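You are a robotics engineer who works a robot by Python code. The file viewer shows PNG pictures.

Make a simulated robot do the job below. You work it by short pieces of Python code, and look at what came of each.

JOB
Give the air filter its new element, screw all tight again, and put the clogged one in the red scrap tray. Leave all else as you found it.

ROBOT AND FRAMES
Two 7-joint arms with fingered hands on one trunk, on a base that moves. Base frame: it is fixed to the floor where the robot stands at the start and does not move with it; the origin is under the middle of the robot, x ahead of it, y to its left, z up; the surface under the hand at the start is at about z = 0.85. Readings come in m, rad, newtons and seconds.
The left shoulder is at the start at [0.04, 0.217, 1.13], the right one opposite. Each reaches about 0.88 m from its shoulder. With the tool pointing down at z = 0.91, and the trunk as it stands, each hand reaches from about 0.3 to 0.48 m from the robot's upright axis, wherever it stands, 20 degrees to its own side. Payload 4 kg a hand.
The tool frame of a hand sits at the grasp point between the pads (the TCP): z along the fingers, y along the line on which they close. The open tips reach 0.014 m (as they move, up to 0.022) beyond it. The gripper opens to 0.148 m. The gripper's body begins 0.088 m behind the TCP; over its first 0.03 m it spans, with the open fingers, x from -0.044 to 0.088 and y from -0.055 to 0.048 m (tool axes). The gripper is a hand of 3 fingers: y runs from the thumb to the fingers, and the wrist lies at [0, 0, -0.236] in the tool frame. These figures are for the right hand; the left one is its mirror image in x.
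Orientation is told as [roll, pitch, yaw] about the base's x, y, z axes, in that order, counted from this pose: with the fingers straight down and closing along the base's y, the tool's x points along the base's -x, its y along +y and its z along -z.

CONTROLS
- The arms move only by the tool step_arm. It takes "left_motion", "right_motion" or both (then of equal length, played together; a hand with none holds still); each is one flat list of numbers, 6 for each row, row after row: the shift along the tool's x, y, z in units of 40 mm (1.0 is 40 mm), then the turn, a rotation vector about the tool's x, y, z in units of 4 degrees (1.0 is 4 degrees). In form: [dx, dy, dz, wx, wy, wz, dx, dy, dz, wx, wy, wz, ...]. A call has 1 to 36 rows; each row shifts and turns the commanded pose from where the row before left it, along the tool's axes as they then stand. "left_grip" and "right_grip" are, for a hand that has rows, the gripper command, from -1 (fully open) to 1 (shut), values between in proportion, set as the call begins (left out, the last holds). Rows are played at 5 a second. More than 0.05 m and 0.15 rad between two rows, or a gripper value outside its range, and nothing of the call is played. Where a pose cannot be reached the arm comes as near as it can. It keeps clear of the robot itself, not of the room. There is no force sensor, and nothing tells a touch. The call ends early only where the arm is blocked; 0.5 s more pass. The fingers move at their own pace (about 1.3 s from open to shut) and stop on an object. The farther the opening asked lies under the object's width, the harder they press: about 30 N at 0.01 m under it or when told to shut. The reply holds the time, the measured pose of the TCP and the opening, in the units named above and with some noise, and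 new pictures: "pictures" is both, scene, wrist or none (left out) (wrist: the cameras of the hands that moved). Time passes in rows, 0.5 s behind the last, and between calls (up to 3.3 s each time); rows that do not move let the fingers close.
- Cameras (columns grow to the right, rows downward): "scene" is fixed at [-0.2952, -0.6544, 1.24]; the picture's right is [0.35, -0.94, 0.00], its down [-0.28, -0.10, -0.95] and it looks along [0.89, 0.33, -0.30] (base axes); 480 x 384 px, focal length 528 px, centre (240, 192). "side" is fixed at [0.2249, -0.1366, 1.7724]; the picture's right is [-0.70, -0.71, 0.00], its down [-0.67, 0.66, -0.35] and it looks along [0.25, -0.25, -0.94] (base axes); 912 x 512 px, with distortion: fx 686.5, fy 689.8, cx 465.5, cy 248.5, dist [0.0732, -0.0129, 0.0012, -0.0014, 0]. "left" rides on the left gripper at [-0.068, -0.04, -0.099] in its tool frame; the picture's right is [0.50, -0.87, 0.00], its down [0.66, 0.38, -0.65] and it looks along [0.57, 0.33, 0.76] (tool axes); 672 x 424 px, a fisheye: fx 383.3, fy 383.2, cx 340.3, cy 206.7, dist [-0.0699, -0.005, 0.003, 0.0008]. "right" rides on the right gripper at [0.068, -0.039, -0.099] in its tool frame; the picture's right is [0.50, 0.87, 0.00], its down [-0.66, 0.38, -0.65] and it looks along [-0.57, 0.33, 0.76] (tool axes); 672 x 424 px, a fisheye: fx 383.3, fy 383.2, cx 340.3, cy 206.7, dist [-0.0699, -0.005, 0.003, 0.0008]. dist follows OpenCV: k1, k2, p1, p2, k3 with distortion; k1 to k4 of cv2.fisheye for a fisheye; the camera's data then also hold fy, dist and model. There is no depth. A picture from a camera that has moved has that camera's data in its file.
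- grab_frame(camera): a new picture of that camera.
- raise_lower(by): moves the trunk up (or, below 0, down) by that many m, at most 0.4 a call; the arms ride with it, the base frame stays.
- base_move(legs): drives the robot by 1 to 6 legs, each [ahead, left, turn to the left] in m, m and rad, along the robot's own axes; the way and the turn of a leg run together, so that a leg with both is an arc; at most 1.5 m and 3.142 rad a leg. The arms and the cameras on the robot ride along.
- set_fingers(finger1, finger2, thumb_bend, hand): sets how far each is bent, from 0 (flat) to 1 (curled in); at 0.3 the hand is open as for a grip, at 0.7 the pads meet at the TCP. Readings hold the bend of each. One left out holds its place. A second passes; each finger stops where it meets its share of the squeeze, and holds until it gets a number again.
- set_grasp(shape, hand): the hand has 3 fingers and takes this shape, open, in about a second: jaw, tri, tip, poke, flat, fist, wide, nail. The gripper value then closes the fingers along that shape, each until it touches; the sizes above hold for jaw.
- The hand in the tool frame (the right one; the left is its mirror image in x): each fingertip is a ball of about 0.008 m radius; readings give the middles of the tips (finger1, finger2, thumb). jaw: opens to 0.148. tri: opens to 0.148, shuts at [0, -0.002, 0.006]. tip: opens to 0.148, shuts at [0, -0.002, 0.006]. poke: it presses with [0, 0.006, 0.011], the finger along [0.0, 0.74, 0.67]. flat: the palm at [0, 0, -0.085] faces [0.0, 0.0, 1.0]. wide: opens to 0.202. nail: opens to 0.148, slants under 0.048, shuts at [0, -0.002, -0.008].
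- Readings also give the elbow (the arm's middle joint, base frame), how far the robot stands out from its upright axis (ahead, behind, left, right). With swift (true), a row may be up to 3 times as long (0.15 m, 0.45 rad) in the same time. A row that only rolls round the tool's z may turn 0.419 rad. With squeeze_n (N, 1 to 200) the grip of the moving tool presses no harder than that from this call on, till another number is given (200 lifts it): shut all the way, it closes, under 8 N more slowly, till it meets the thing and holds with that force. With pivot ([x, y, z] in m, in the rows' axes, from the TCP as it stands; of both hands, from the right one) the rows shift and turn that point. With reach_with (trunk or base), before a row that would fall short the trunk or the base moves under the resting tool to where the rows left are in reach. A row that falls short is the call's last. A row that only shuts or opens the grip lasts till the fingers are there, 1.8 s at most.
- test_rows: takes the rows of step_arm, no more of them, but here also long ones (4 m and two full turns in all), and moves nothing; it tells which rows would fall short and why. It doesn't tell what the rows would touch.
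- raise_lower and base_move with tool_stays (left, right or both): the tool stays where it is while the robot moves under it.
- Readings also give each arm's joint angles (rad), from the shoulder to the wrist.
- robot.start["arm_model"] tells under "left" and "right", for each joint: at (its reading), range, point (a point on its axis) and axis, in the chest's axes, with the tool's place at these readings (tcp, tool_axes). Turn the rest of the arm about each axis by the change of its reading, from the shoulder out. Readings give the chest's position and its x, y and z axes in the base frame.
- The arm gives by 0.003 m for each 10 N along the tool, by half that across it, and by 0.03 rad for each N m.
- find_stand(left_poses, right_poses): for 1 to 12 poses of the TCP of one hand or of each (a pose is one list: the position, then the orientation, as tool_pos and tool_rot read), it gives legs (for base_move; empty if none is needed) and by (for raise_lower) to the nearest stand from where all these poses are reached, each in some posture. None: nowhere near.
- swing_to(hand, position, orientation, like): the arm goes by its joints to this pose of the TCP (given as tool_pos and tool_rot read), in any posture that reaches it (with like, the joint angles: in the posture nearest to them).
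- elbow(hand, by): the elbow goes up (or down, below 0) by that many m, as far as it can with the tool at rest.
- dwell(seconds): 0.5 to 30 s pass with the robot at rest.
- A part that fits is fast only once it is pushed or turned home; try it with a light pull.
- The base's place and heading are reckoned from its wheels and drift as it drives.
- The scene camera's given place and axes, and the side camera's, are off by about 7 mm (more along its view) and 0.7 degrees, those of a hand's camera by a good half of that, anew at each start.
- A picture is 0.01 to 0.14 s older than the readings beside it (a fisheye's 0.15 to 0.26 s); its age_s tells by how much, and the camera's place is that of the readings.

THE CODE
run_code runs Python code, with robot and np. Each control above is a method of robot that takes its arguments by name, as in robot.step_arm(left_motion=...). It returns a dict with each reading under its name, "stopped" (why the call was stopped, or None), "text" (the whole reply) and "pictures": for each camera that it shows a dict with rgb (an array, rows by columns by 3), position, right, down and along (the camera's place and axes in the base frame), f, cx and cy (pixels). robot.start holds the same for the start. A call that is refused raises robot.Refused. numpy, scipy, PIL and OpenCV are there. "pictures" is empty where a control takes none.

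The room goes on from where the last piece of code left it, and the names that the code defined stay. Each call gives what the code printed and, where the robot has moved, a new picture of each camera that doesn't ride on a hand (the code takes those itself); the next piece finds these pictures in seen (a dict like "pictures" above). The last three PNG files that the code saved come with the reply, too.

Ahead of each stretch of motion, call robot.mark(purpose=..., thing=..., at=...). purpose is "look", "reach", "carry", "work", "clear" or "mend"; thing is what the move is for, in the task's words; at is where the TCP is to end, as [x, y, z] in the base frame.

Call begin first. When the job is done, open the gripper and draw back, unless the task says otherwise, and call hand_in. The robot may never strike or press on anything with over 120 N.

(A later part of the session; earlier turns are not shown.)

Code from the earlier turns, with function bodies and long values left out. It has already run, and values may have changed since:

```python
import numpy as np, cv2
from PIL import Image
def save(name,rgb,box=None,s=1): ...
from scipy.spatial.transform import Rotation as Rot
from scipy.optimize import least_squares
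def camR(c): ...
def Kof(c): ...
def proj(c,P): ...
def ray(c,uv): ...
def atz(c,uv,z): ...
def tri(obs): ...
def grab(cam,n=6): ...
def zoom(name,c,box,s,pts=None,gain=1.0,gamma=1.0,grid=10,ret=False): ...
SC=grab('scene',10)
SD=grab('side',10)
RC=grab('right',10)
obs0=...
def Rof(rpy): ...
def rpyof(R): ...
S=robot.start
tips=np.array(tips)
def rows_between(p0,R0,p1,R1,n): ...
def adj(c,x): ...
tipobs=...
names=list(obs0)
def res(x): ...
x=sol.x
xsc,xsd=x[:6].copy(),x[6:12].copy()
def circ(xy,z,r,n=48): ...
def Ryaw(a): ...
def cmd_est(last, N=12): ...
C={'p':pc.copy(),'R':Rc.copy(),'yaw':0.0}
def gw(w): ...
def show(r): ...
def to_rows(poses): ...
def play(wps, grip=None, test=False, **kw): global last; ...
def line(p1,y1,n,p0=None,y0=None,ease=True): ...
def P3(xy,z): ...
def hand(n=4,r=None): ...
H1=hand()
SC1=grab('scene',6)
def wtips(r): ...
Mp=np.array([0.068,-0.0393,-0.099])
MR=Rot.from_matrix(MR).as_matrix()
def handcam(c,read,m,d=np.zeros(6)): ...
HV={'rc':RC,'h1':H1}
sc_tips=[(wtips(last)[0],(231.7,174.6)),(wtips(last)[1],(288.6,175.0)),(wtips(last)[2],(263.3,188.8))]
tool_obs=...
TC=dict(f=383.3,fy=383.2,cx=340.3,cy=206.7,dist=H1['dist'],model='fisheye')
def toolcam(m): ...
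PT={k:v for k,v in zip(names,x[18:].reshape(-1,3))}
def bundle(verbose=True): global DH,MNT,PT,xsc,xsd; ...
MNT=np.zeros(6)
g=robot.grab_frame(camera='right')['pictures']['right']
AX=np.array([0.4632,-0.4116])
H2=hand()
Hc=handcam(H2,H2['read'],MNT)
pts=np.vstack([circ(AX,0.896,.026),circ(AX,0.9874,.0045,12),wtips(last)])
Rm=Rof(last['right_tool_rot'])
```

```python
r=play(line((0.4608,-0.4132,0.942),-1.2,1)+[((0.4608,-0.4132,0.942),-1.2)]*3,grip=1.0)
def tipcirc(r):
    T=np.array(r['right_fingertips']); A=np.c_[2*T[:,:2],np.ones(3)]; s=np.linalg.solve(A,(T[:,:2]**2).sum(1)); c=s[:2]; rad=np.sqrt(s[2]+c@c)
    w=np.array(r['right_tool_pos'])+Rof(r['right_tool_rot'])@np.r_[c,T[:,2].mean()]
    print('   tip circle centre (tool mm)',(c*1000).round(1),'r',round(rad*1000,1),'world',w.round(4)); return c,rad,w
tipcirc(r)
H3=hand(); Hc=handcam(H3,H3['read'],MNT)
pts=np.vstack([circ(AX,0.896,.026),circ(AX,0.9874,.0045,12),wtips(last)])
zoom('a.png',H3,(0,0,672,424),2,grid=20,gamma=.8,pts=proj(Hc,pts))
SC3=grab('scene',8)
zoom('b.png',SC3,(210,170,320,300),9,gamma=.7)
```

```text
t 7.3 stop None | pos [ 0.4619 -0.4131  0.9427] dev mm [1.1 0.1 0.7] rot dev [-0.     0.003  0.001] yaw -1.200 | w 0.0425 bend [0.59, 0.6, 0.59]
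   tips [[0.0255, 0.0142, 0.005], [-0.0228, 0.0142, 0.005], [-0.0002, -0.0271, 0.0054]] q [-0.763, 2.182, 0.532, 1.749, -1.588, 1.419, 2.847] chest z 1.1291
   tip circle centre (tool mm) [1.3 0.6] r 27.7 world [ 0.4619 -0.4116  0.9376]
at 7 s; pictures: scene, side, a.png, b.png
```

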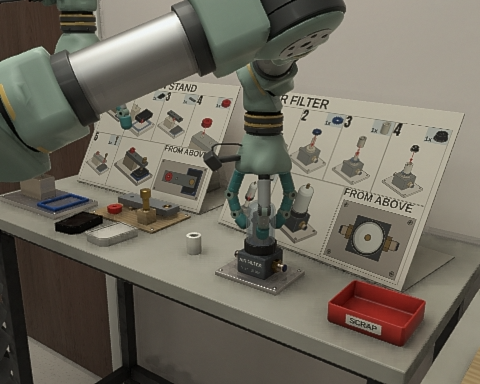

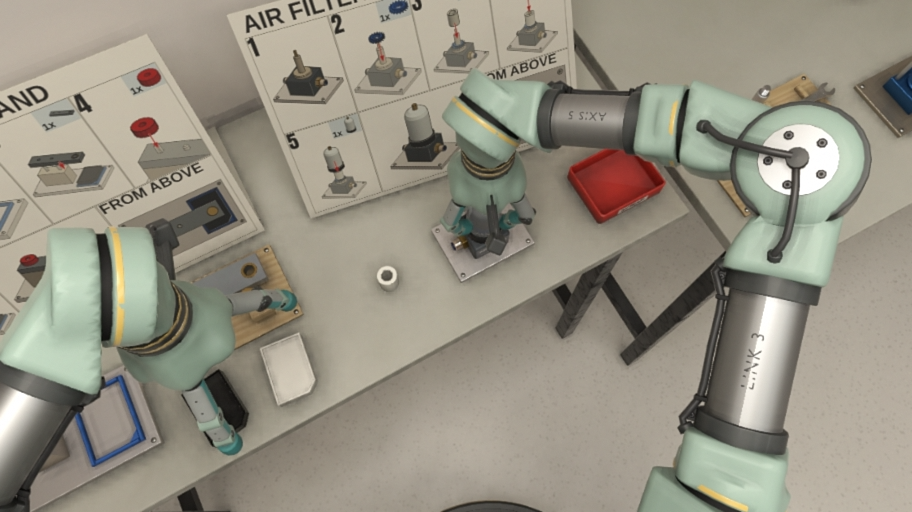

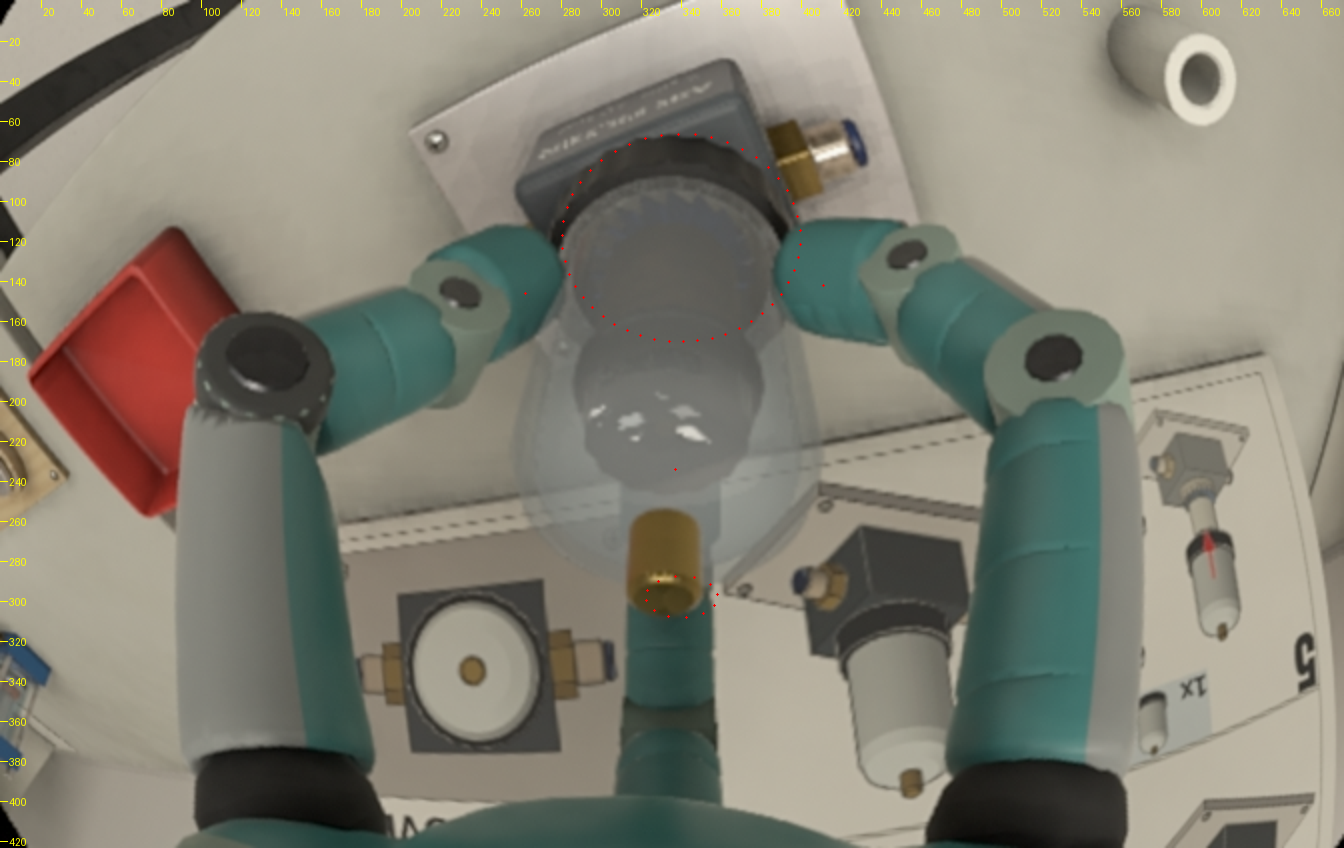

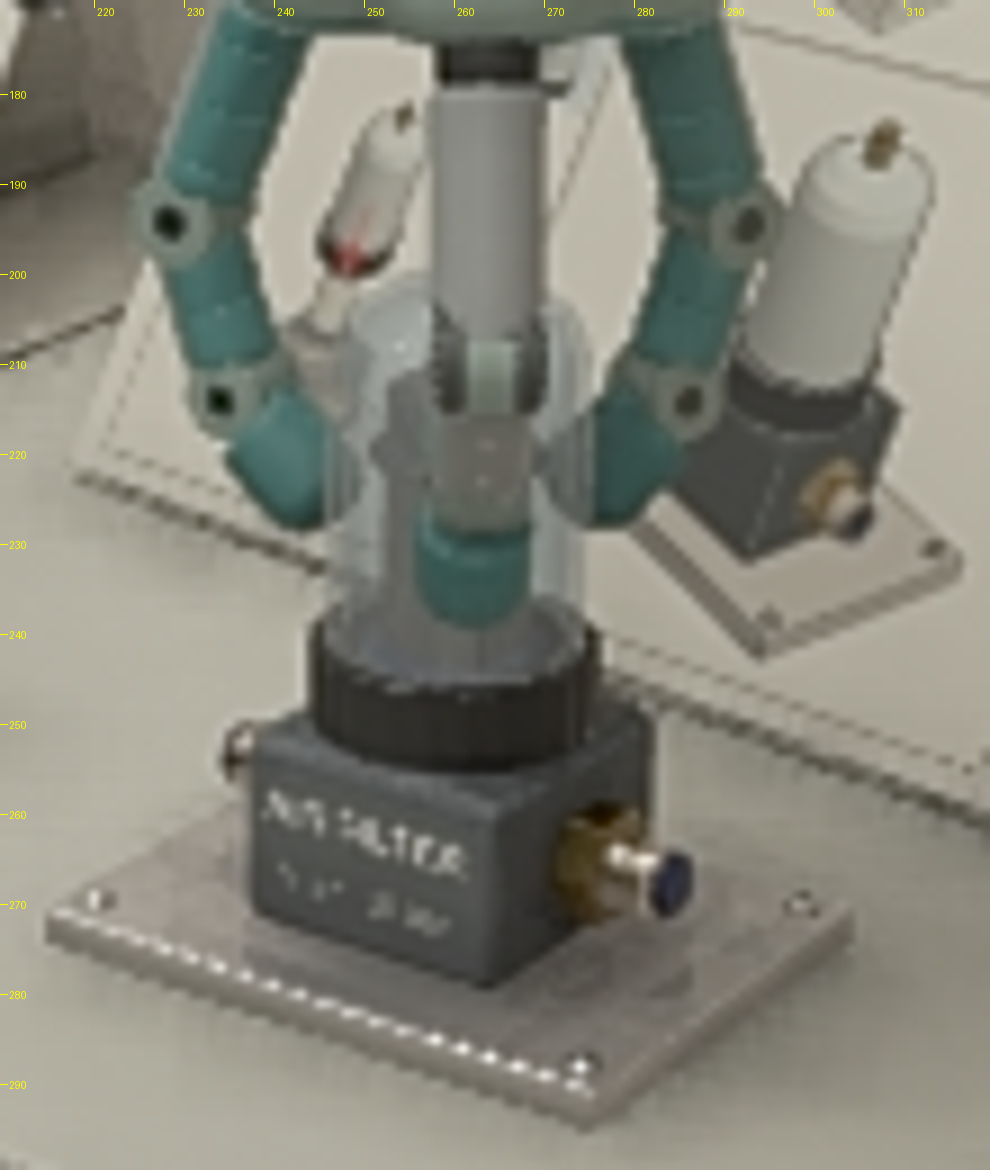

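```python
robot.mark(purpose='work',thing='air filter bowl (unscrew)',at=[0.4608,-0.4132,0.945])
A=np.array([0.4608,-0.4132])
ys=-1.2+np.cumsum([.06,.1,.14,.14,.14,.14,.14,.14])
r=play([(P3(A,0.942+0.0005*(i+1)/8),y) for i,y in enumerate(ys)]); tipcirc(r)
H4=hand(); 
a=zoom('',H3,(230,30,440,330),3.2,gamma=.55,ret=True,grid=20); b=zoom('',H4,(230,30,440,330),3.2,gamma=.55,ret=True,grid=20)
def side_by(name,ims):
    W=sum(i.width for i in ims); Hh=max(i.height for i in ims); o=Image.new('RGB',(W,Hh)); x=0
    for i in ims: o.paste(i,(x,0)); x+=i.width
    o.save(name)
side_by('a.png',[a,b])
SC4=grab('scene',8)
side_by('b.png',[zoom('',s,(210,170,310,300),7,gamma=.6,ret=True) for s in(SC3,SC4)])
```

```text
t 9.5 stop None | pos [ 0.4623 -0.4126  0.9424] dev mm [ 1.5  0.6 -0.1] rot dev [ 0.006 -0.002  0.004] yaw -0.200 | w 0.0419 bend [0.59, 0.6, 0.59]
   tips [[0.0255, 0.0142, 0.005], [-0.0224, 0.0152, 0.0049], [-0.0002, -0.0271, 0.0054]] q [-0.757, 2.175, 0.534, 1.754, -1.59, 1.421, 1.845] chest z 1.1288
   tip circle centre (tool mm) [1.3 0.6] r 27.8 world [ 0.4612 -0.4117  0.9373]
at 9 s; pictures: scene, side, a.png, b.png
```

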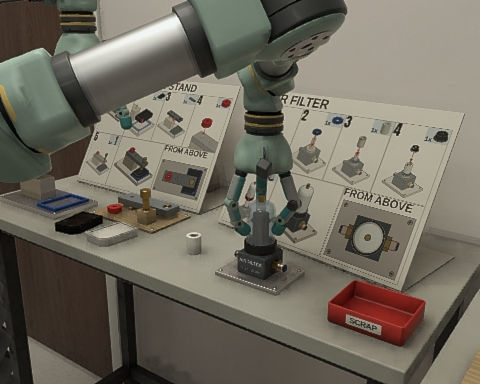

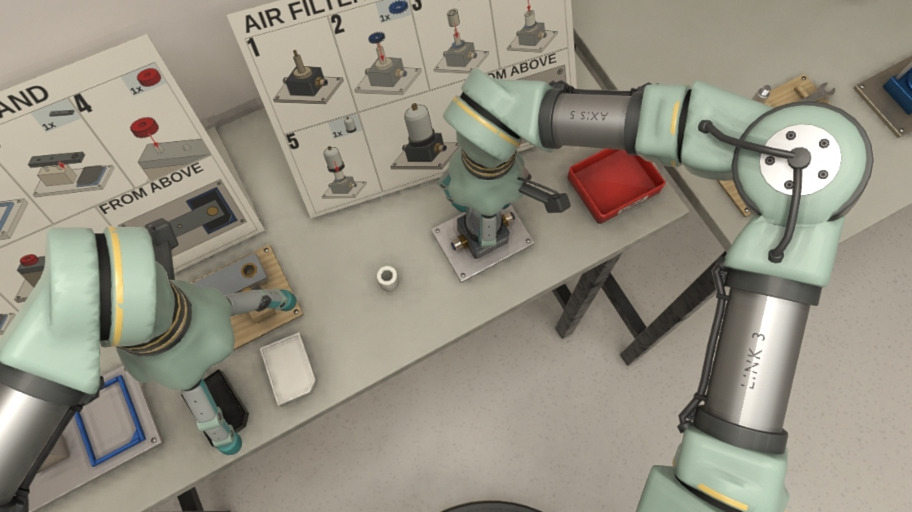

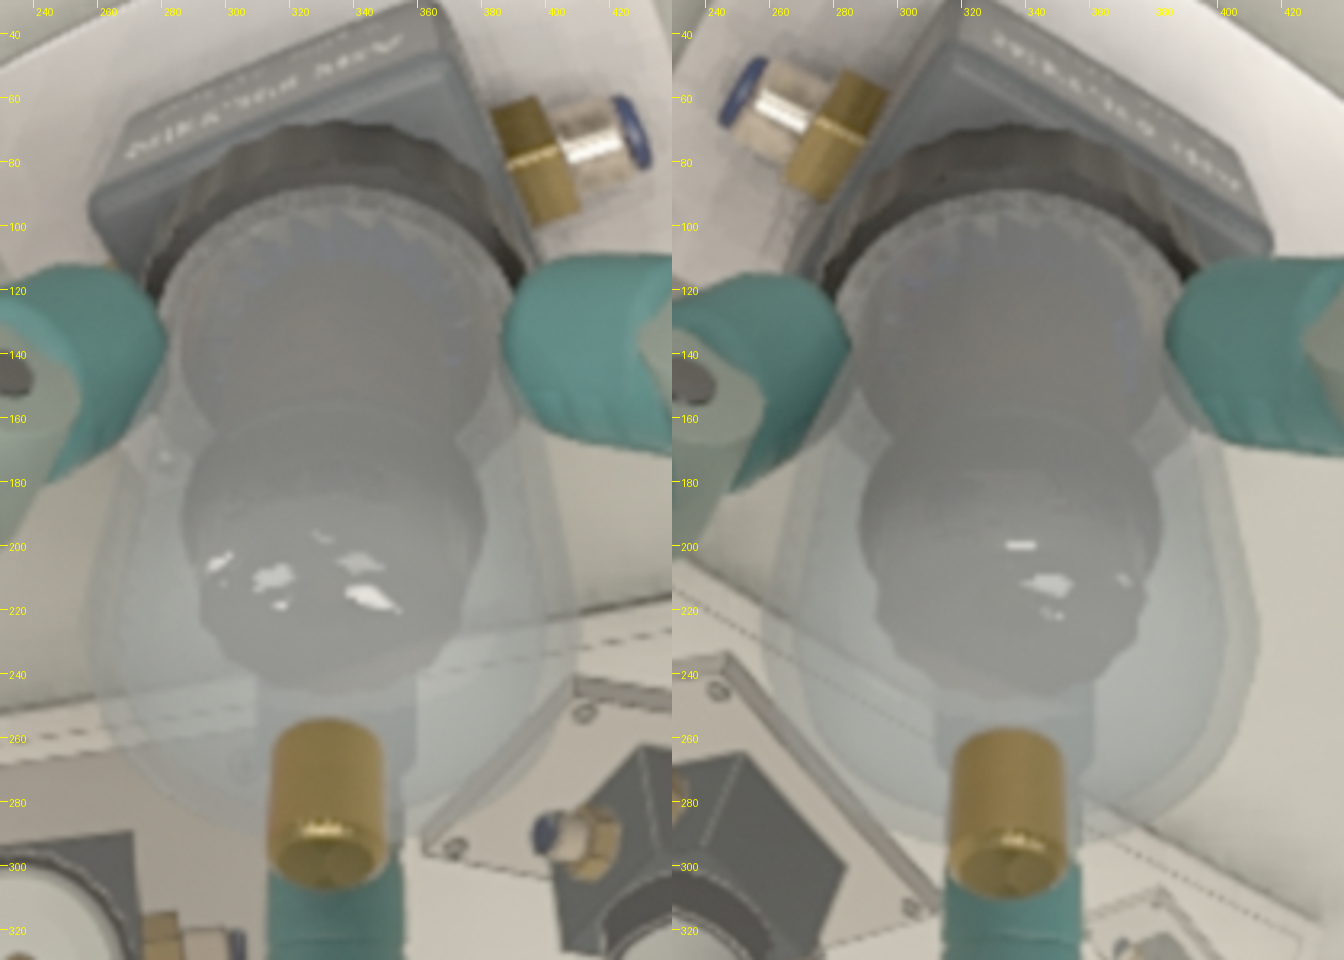

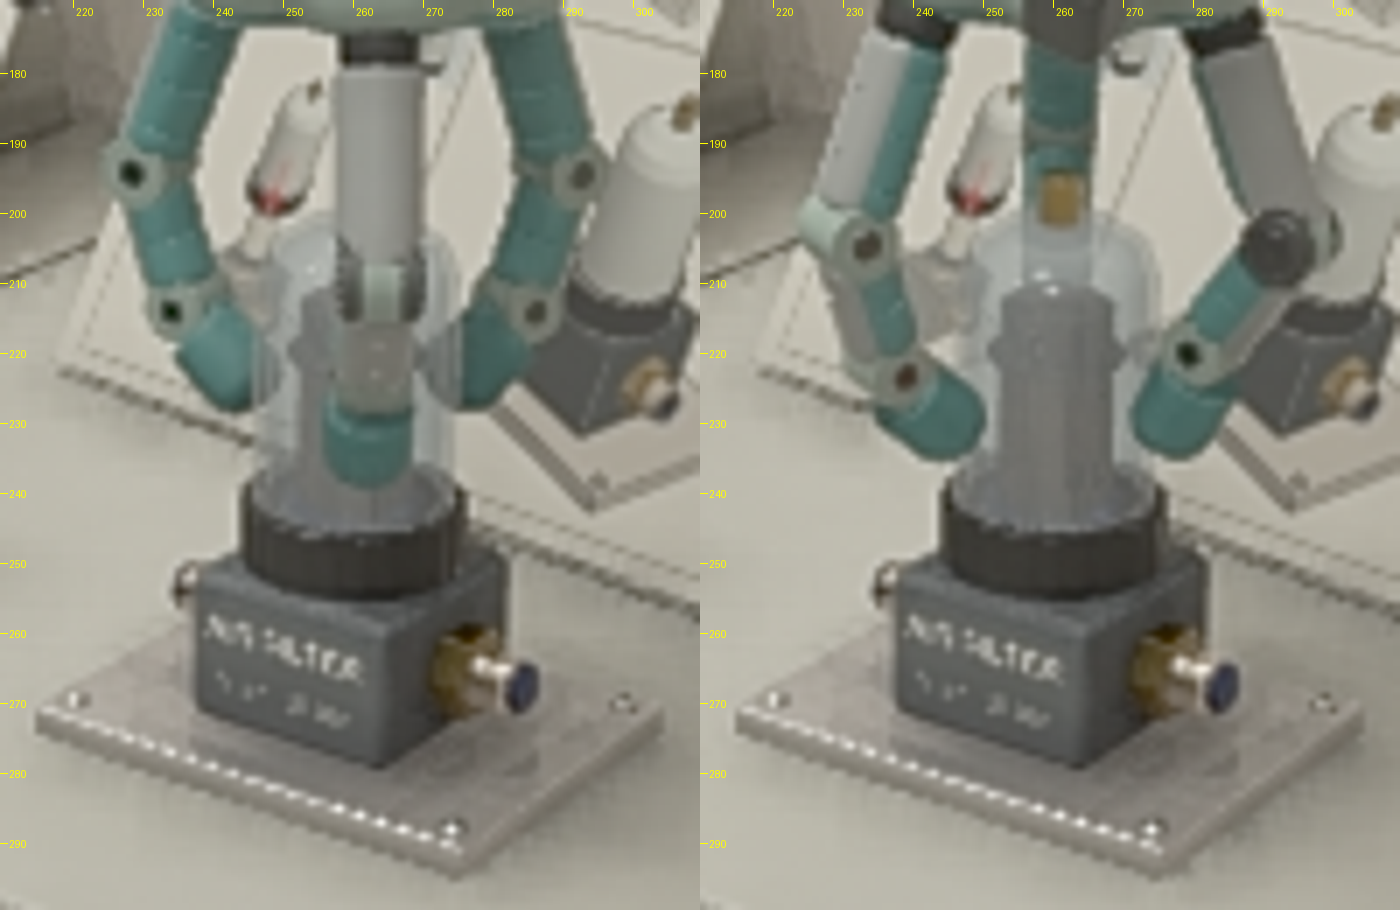

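```python
from scipy.ndimage import map_coordinates
def gray(c): return np.asarray(c['rgb'],float).mean(2)
def shift(a,b,box):
    A,B=gray(a),gray(b); v,u=np.mgrid[box[1]:box[3],box[0]:box[2]]; t=A[v,u].ravel()
    def f(x):
        s=map_coordinates(B,[v.ravel()+x[1],u.ravel()+x[0]],order=3); M=np.c_[s,np.ones_like(s)]
        return M@np.linalg.lstsq(M,t,rcond=None)[0]-t
    best=min((least_squares(f,[0.01,d],diff_step=None,x_scale=1) for d in(0.01,-1,-2,-3)),key=lambda s:s.cost); return best.x.round(2)
print('collar',shift(SC3,SC4,(250,243,270,257)),'plate',shift(SC3,SC4,(215,265,300,292)))
for s in(SC,SC3,SC4): print(gray(s)[240:259,252:266].mean(1).round(0))
def brass_uv(c,box):
    a=np.asarray(c['rgb'],float)[box[1]:box[3],box[0]:box[2]]; w=np.clip((a[...,0]-a[...,2])/(a.sum(2)+1)*3-0.25,0,0.4)
    v,u=np.mgrid[box[1]:box[3],box[0]:box[2]]; return np.array([(w*u).sum(),(w*v).sum()])/w.sum()
for h in(H2,H3,H4): print(brass_uv(h,(300,240,365,325)))
```

```text
collar [ 0.27 -0.09] plate [-0.01  0.  ]
[63. 62. 62. 63. 66. 68. 37. 19. 20. 20. 20. 20. 19. 18. 14. 24. 61. 62.
 61.]
[62. 62. 61. 62. 64. 62. 37. 22. 19. 20. 20. 20. 20. 18. 14. 24. 56. 55.
 54.]
[62. 62. 61. 62. 63. 60. 28. 20. 20. 20. 20. 20. 20. 18. 14. 25. 50. 52.
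 53.]
[325.40335014 281.42677114]
[331.63296587 281.06975305]
[334.4557617  283.89861634]
at 9 s; pictures: none, as the robot has not moved
```

```python
def turn_wps(y1,z1,step=0.3,xy=None):
    y0,p0=C['yaw'],C['p'].copy(); n=max(2,int(np.ceil(abs(y1-y0)/step))+1)
    w=np.ones(n); w[0]=w[-1]=0.5; s=np.cumsum(w)/w.sum(); p1=P3(p0 if xy is None else xy,z1)
    return [(p0+(p1-p0)*t,y0+(y1-y0)*t) for t in s]
wp=turn_wps(4.3,0.9445)
print(play(wp,test=True))
try:
    r=play(wp)
except robot.Refused as e:
    print('refused',e); r=play(wp,swift=True)
tipcirc(r)
H5=hand(); SC5=grab('scene',8)
side_by('a.png',[zoom('',h,(230,30,440,330),3.2,gamma=.55,ret=True,grid=20) for h in(H4,H5)])
side_by('b.png',[zoom('',s,(210,170,310,300),7,gamma=.6,ret=True) for s in(SC4,SC5)])
print('collar',shift(SC3,SC5,(250,243,270,257)),brass_uv(H5,(300,240,365,325)))
for s in(SC3,SC5): print(gray(s)[240:259,252:266].mean(1).round(0))
```

```text
every row is in reach
right fingertips at the last pose, as now bent (base frame): [[0.485, -0.396, 0.939], [0.466, -0.44, 0.939], [0.437, -0.402, 0.939]]
t 13.1 stop None | pos [ 0.4618 -0.4125  0.9443] dev mm [ 1.   0.7 -0.2] rot dev [ 0.003  0.003 -0.001] yaw 4.300 | w 0.0419 bend [0.59, 0.6, 0.59]
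   tips [[0.0238, 0.0137, 0.0047], [-0.0244, 0.0145, 0.0053], [-0.0002, -0.0271, 0.0054]] q [-0.747, 2.19, 0.506, 1.747, -1.564, 1.403, -2.66] chest z 1.1276
   tip circle centre (tool mm) [-0.5  0.5] r 27.7 world [ 0.4621 -0.4132  0.9392]
collar [-0.4  -0.78] [332.29169518 284.18505133]
[62. 62. 61. 62. 64. 62. 37. 22. 19. 20. 20. 20. 20. 18. 14. 24. 56. 55.
 54.]
[61. 61. 60. 64. 60. 30. 25. 21. 20. 21. 20. 20. 20. 18. 16. 29. 34. 42.
 47.]
at 13 s; pictures: scene, side, a.png, b.png
```

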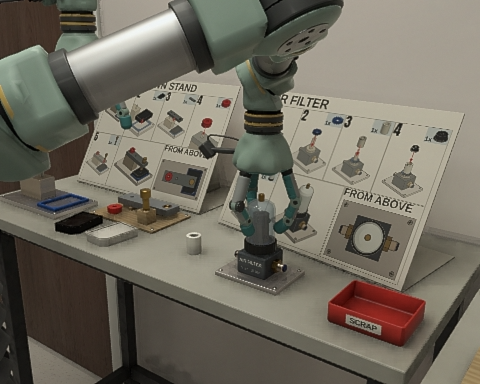

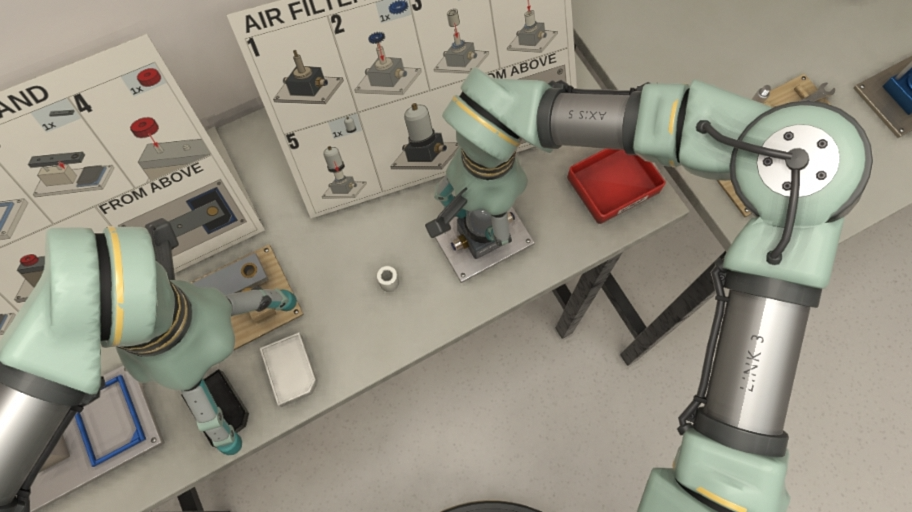

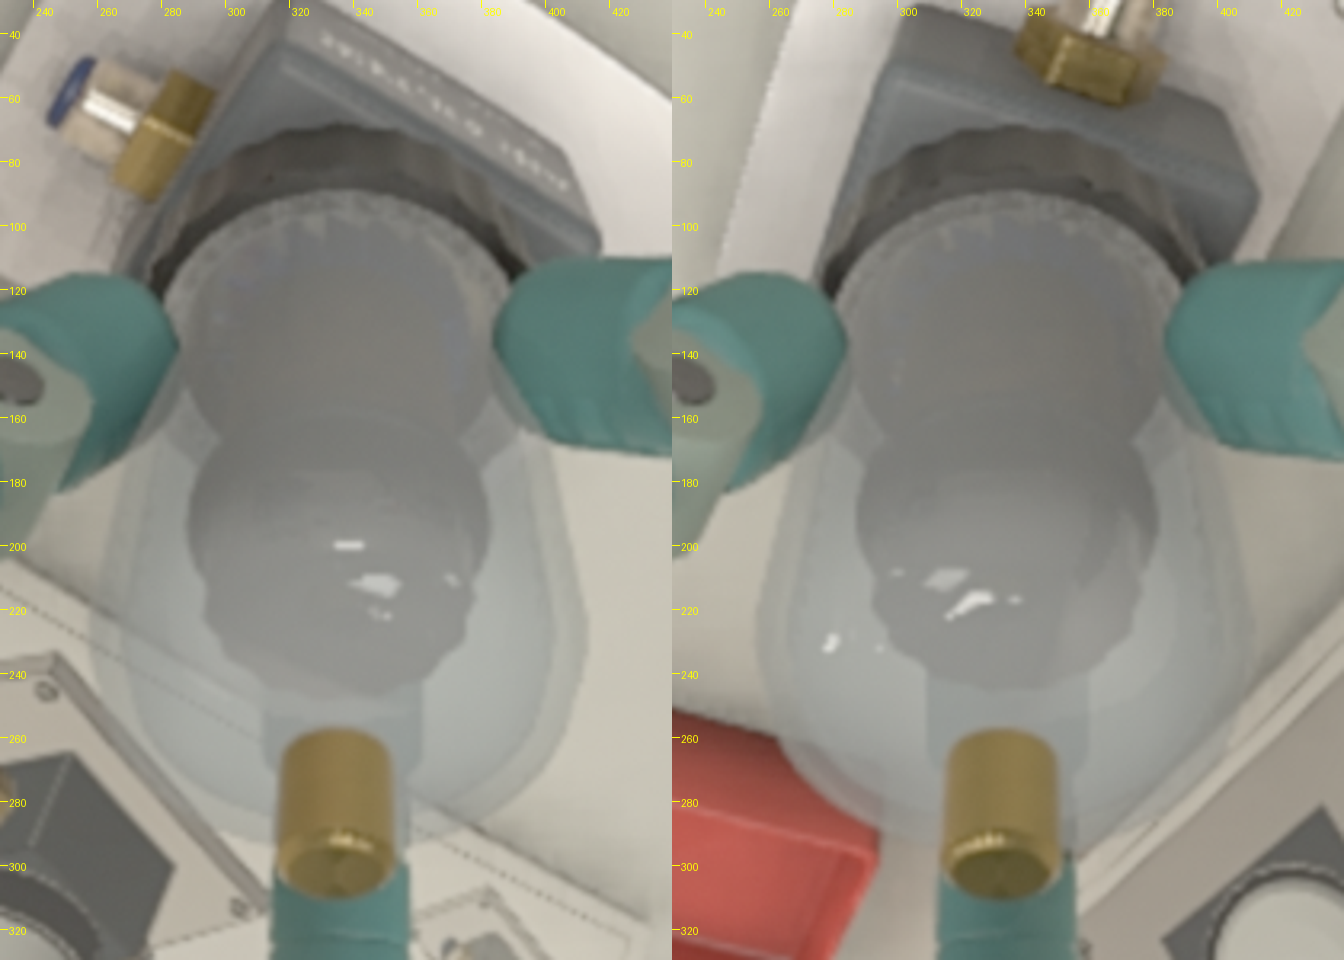

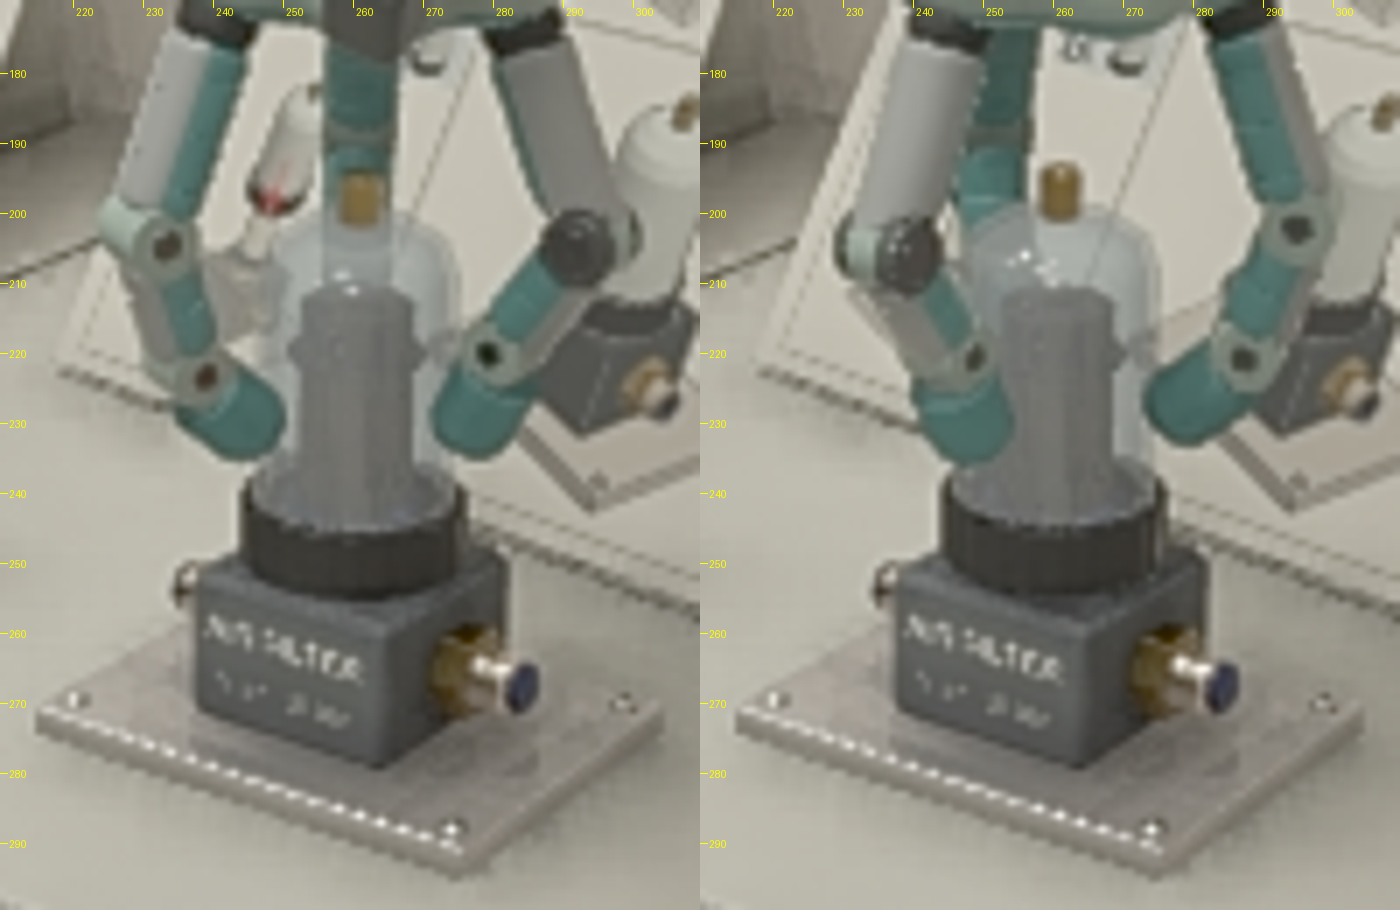

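```python
def brass_sc(c,box=(254,180,268,205)):
    return brass_uv(c,box).round(2)
r=play(line(P3(A,0.9475),4.3,2)); tipcirc(r)
H6=hand(); SC6=grab('scene',8)
print([brass_sc(s) for s in(SC,SC4,SC5,SC6)],brass_uv(H6,(300,240,365,325)))
side_by('b.png',[zoom('',s,(210,170,310,300),7,gamma=.6,ret=True) for s in(SC5,SC6)])
```

```text
t 13.7 stop None | pos [ 0.462  -0.4127  0.9446] dev mm [ 1.2  0.5 -2.9] rot dev [ 0.006  0.006 -0.001] yaw 4.300 | w 0.0419 bend [0.59, 0.6, 0.59]
   tips [[0.025, 0.0139, 0.0055], [-0.0227, 0.0129, 0.0047], [-0.0002, -0.0271, 0.0054]] q [-0.747, 2.192, 0.506, 1.744, -1.559, 1.407, -2.663] chest z 1.1275
   tip circle centre (tool mm) [1.4 0.1] r 27.3 world [ 0.4627 -0.4114  0.9394]
[array([260.79, 197.66]), array([261.15, 197.86]), array([261.02, 196.98]), array([261.05, 196.98])] [331.90511005 283.5891769 ]
at 14 s; pictures: scene, side, b.png
```

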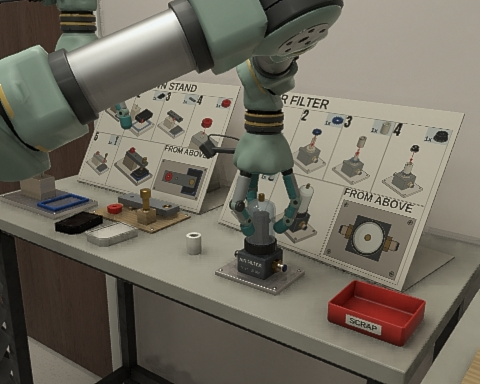

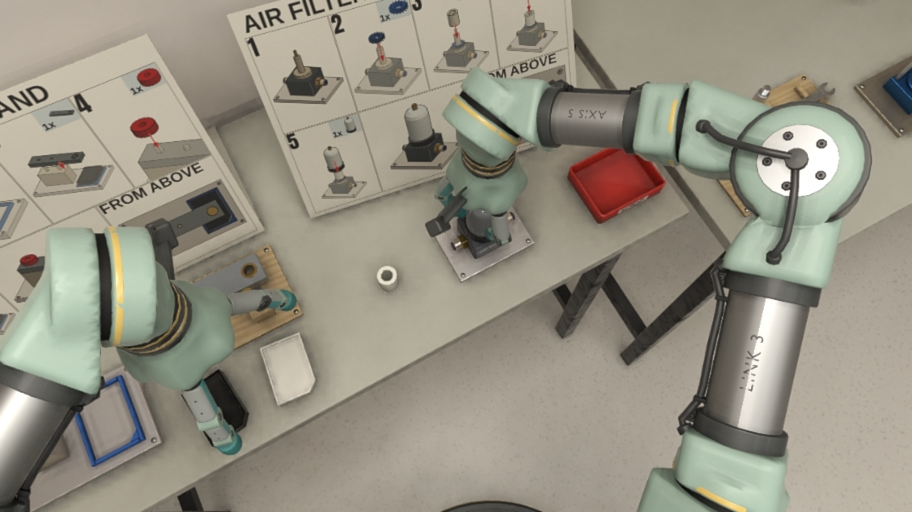

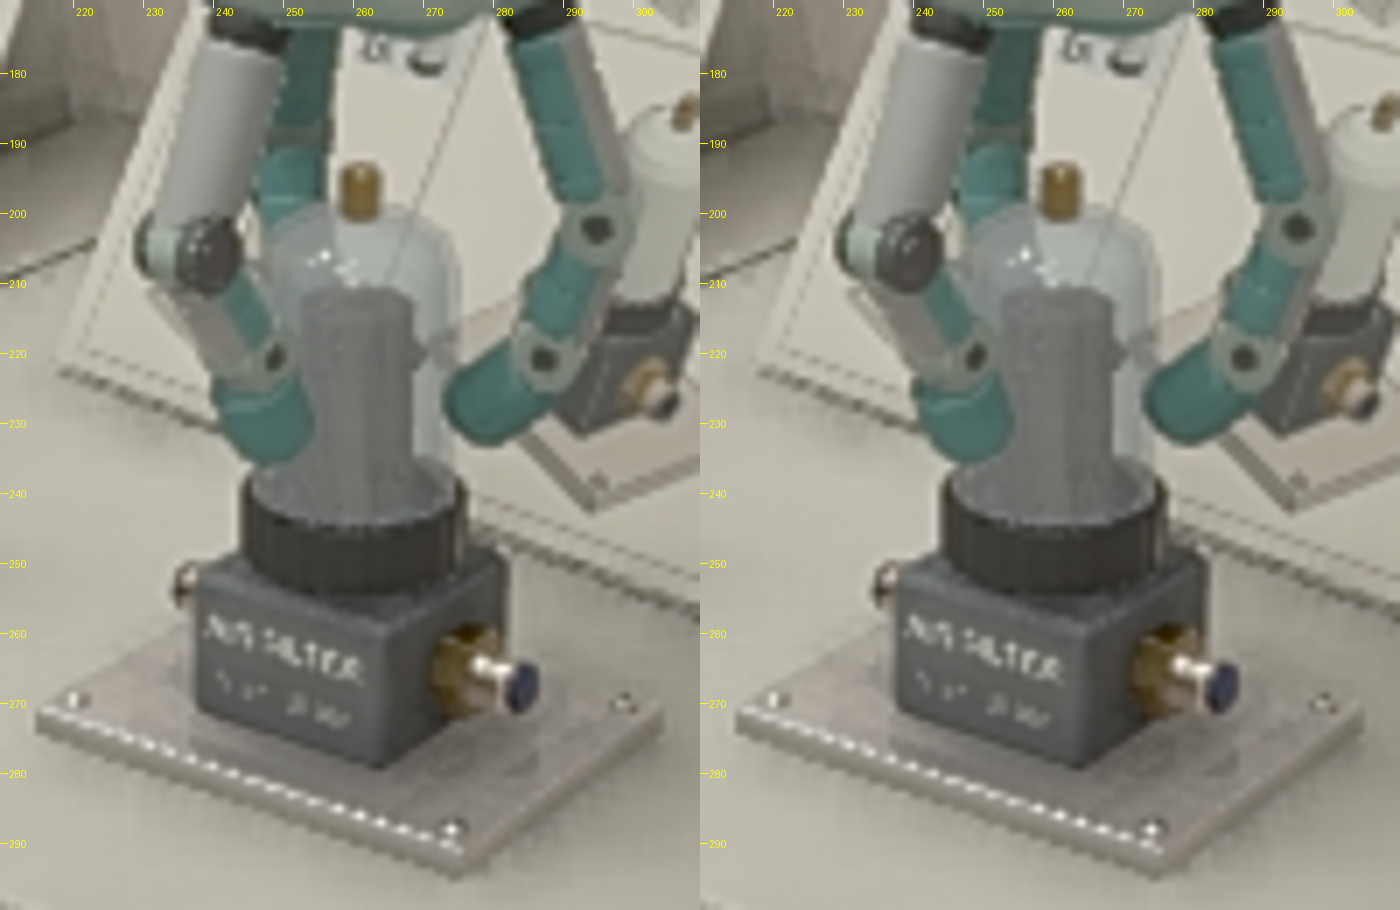

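```python
def hold(n): return [(C['p'].copy(),C['yaw'])]*n
def rewind(y1,z,wopen,nh=2,step=0.4):
    p=P3(C['p'],z); y0=C['yaw']; wp=[(p,y0)]*nh
    n=int(np.ceil(abs(y1-y0)/step))+1; w=np.ones(n); w[0]=w[-1]=0.5; s=np.cumsum(w)/w.sum()
    wp+=[(p,y0+(y1-y0)*t) for t in s]
    return play(wp,grip=gw(wopen))
r=rewind(-1.2,0.9437,0.064)
r=play(hold(1),grip=1.0); tipcirc(r); z0=r['right_tool_pos'][2]
r=play(turn_wps(1.55,0.9437+0.0009+0.002)); tipcirc(r)
SC7=grab('scene',8); print(brass_sc(SC7))
side_by('b.png',[zoom('',s,(210,170,310,300),7,gamma=.6,ret=True) for s in(SC6,SC7)])
```

```text
t 17.6 stop None | pos [ 0.4624 -0.4136  0.9432] dev mm [ 1.6 -0.4 -0.5] rot dev [0.002 0.002 0.001] yaw -1.200 | w 0.0646 bend [0.53, 0.53, 0.52]
   tips [[0.0349, 0.0192, 0.0062], [-0.034, 0.0203, 0.0049], [0.0005, -0.0396, 0.0063]] q [-0.757, 2.173, 0.534, 1.751, -1.592, 1.424, 2.843] chest z 1.1277
t 19.2 stop None | pos [ 0.4616 -0.413   0.9422] dev mm [ 0.8  0.2 -1.5] rot dev [0.001 0.001 0.003] yaw -1.200 | w 0.042 bend [0.58, 0.6, 0.59]
   tips [[0.0275, 0.0156, 0.0049], [-0.0232, 0.0124, 0.0063], [0.0006, -0.0276, 0.0065]] q [-0.757, 2.175, 0.534, 1.747, -1.59, 1.426, 2.838] chest z 1.1276
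   tip circle centre (tool mm) [3.  0.9] r 28.6 world [ 0.4613 -0.4099  0.9363]
t 21.9 stop None | pos [ 0.4632 -0.4106  0.9446] dev mm [ 2.4  2.6 -2. ] rot dev [ 0.003 -0.002 -0.   ] yaw 1.550 | w 0.0426 bend [0.59, 0.6, 0.59]
   tips [[0.0255, 0.0147, 0.0057], [-0.0233, 0.0131, 0.0044], [-0.0001, -0.0272, 0.0052]] q [-0.747, 2.183, 0.517, 1.758, -1.578, 1.405, 0.103] chest z 1.1286
   tip circle centre (tool mm) [1.5 0.6] r 27.8 world [ 0.4626 -0.4121  0.9395]
[260.88 196.1 ]
at 22 s; pictures: scene, side, b.png
```

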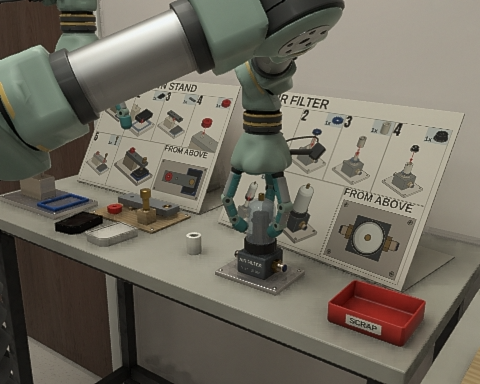

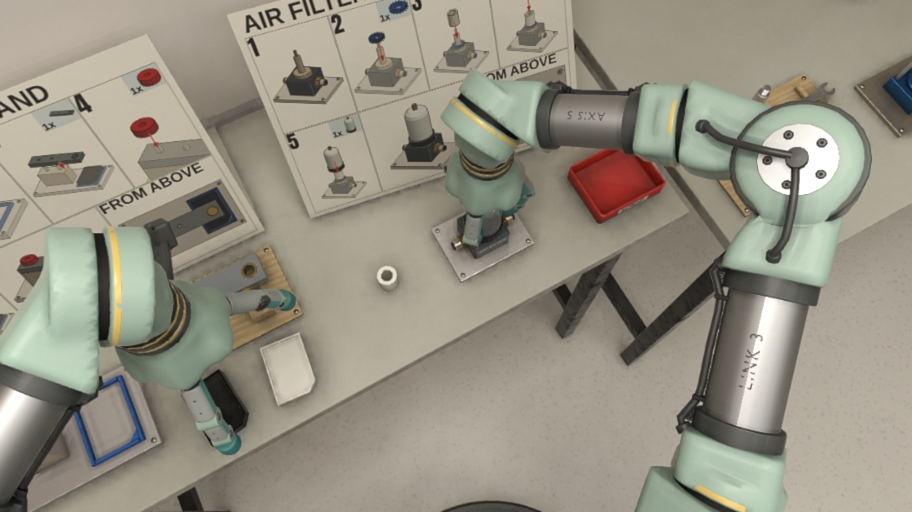

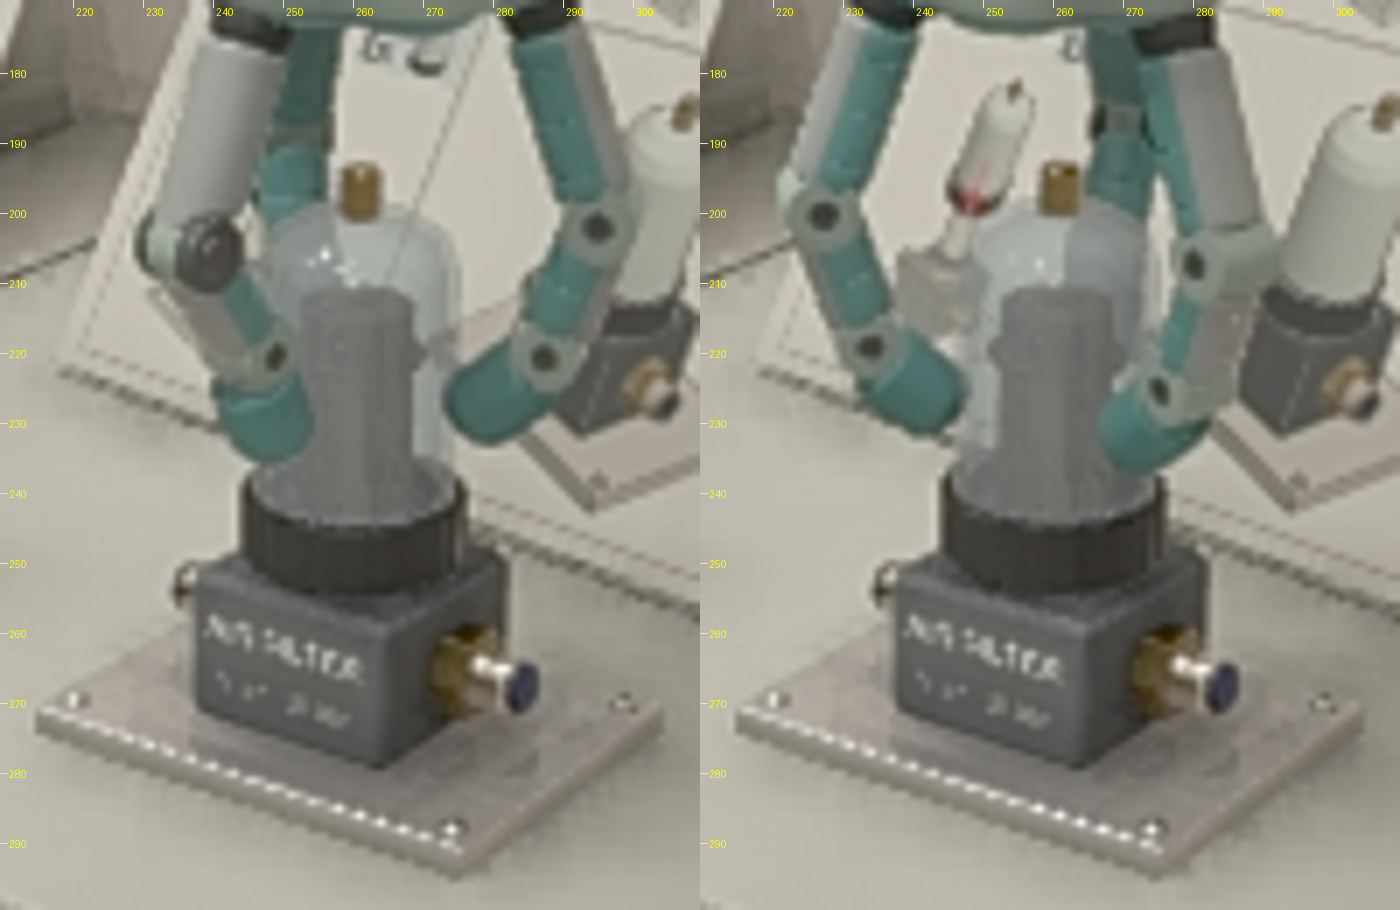

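```python
r=play(turn_wps(4.3,0.9437+0.0018+0.0028)); tipcirc(r)
SC8=grab('scene',8); print(brass_sc(SC8))
side_by('b.png',[zoom('',s,(210,170,310,300),7,gamma=.6,ret=True) for s in(SC7,SC8)])
```

```text
t 24.5 stop None | pos [ 0.4611 -0.4143  0.9443] dev mm [ 0.3 -1.1 -4. ] rot dev [ 0.005  0.002 -0.001] yaw 4.300 | w 0.0426 bend [0.58, 0.61, 0.59]
   tips [[0.0266, 0.015, 0.0053], [-0.0217, 0.0127, 0.0049], [-0.0001, -0.0272, 0.0052]] q [-0.749, 2.176, 0.522, 1.756, -1.583, 1.417, -2.653] chest z 1.129
   tip circle centre (tool mm) [3.1 0.3] r 27.7 world [ 0.4626 -0.4116  0.9392]
[261.02 195.93]
at 24 s; pictures: scene, side, b.png
```

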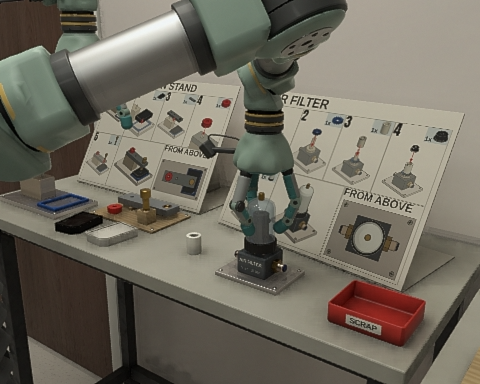

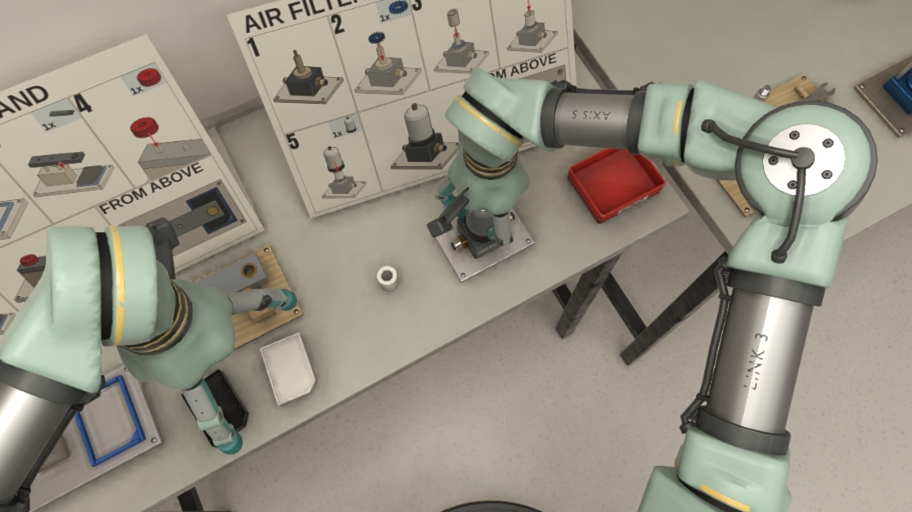

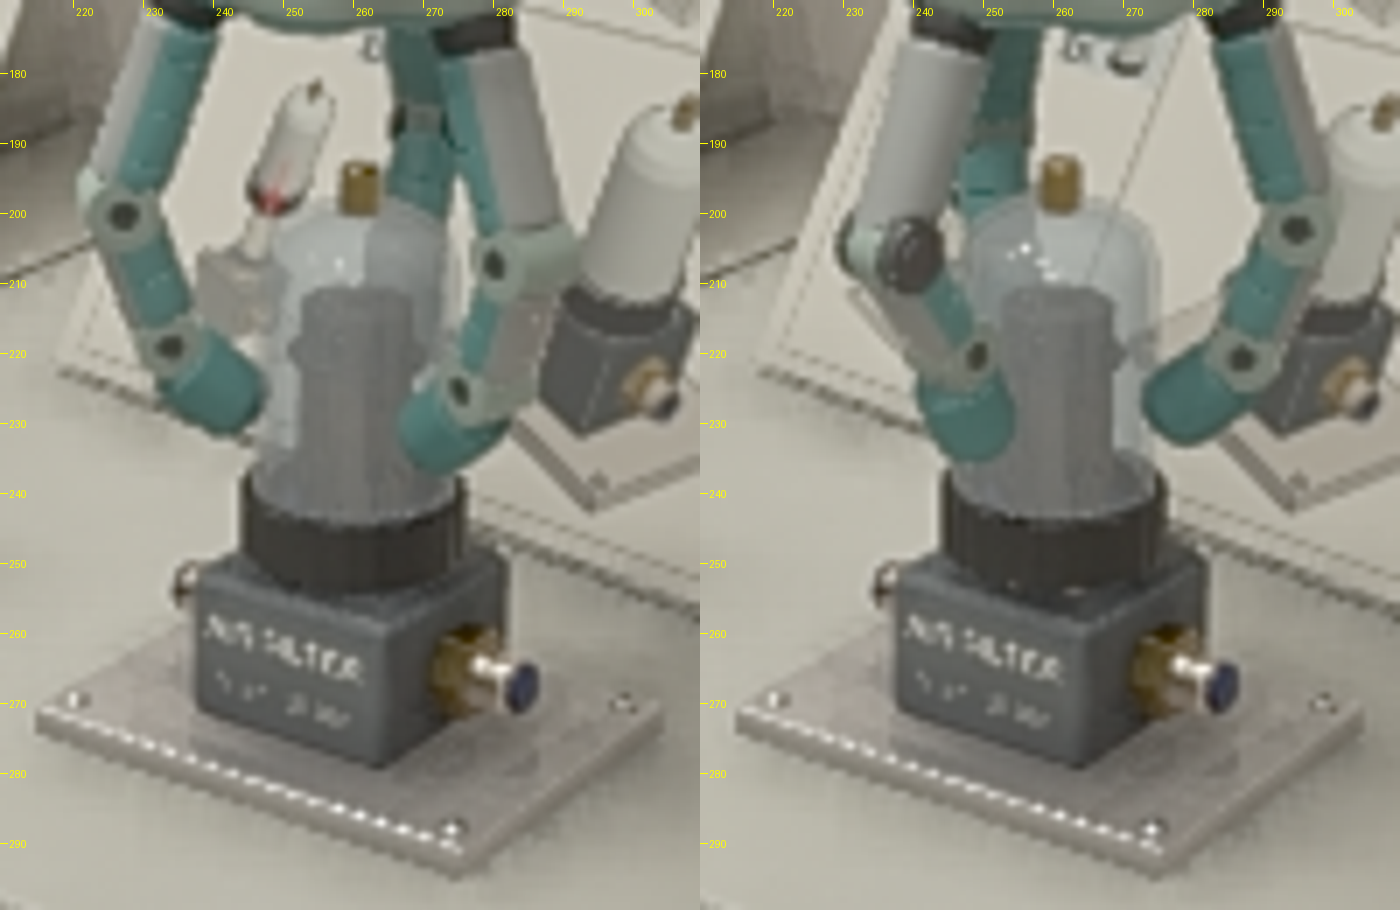

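```python
A=np.array([0.4612,-0.4122])
def rewind(y1,z,wopen,nh=2,step=0.4,xy=None):
    p=P3(C['p'] if xy is None else xy,z); y0=C['yaw']; wp=[(p,y0)]*nh
    n=int(np.ceil(abs(y1-y0)/step))+1; w=np.ones(n); w[0]=w[-1]=0.5; s=np.cumsum(w)/w.sum()
    wp+=[(p,y0+(y1-y0)*t) for t in s]
    return play(wp,grip=gw(wopen))
r=rewind(-1.2,0.9450,0.064,xy=A)
r=play(hold(1),grip=1.0); tipcirc(r)
r=play(turn_wps(1.0,0.9450+0.0007+0.0025)); tipcirc(r)
SC9=grab('scene',8); print(brass_sc(SC9))
side_by('b.png',[zoom('',s,(210,170,310,300),7,gamma=.6,ret=True) for s in(SC8,SC9)])
```

```text
t 28.3 stop None | pos [ 0.4619 -0.4105  0.9438] dev mm [ 0.7  1.7 -1.2] rot dev [-0.003 -0.001 -0.001] yaw -1.200 | w 0.0633 bend [0.53, 0.53, 0.53]
   tips [[0.0338, 0.0201, 0.0056], [-0.0357, 0.0213, 0.0052], [0.0, -0.0409, 0.0058]] q [-0.754, 2.182, 0.529, 1.756, -1.587, 1.417, 2.852] chest z 1.1297
t 30.4 stop None | pos [ 0.462  -0.4113  0.9427] dev mm [ 0.8  0.9 -2.3] rot dev [-0.     0.003  0.002] yaw -1.200 | w 0.0399 bend [0.59, 0.59, 0.59]
   tips [[0.0239, 0.015, 0.0062], [-0.0245, 0.0149, 0.0048], [-0.0003, -0.0277, 0.0056]] q [-0.756, 2.183, 0.527, 1.751, -1.583, 1.421, 2.845] chest z 1.1297
   tip circle centre (tool mm) [-0.3  0.5] r 28.2 world [ 0.4625 -0.4114  0.9372]
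t 33.0 stop None | pos [ 0.4637 -0.4125  0.9441] dev mm [ 2.5 -0.3 -4.1] rot dev [-0.001  0.003  0.005] yaw 1.000 | w 0.0398 bend [0.59, 0.59, 0.59]
   tips [[0.0239, 0.015, 0.0062], [-0.0247, 0.0141, 0.0057], [-0.0003, -0.0277, 0.0056]] q [-0.757, 2.18, 0.539, 1.752, -1.592, 1.431, 0.642] chest z 1.1281
   tip circle centre (tool mm) [-0.1  0.4] r 28.1 world [ 0.4634 -0.4122  0.9383]
[258.49 193.66]
at 33 s; pictures: scene, side, b.png
```

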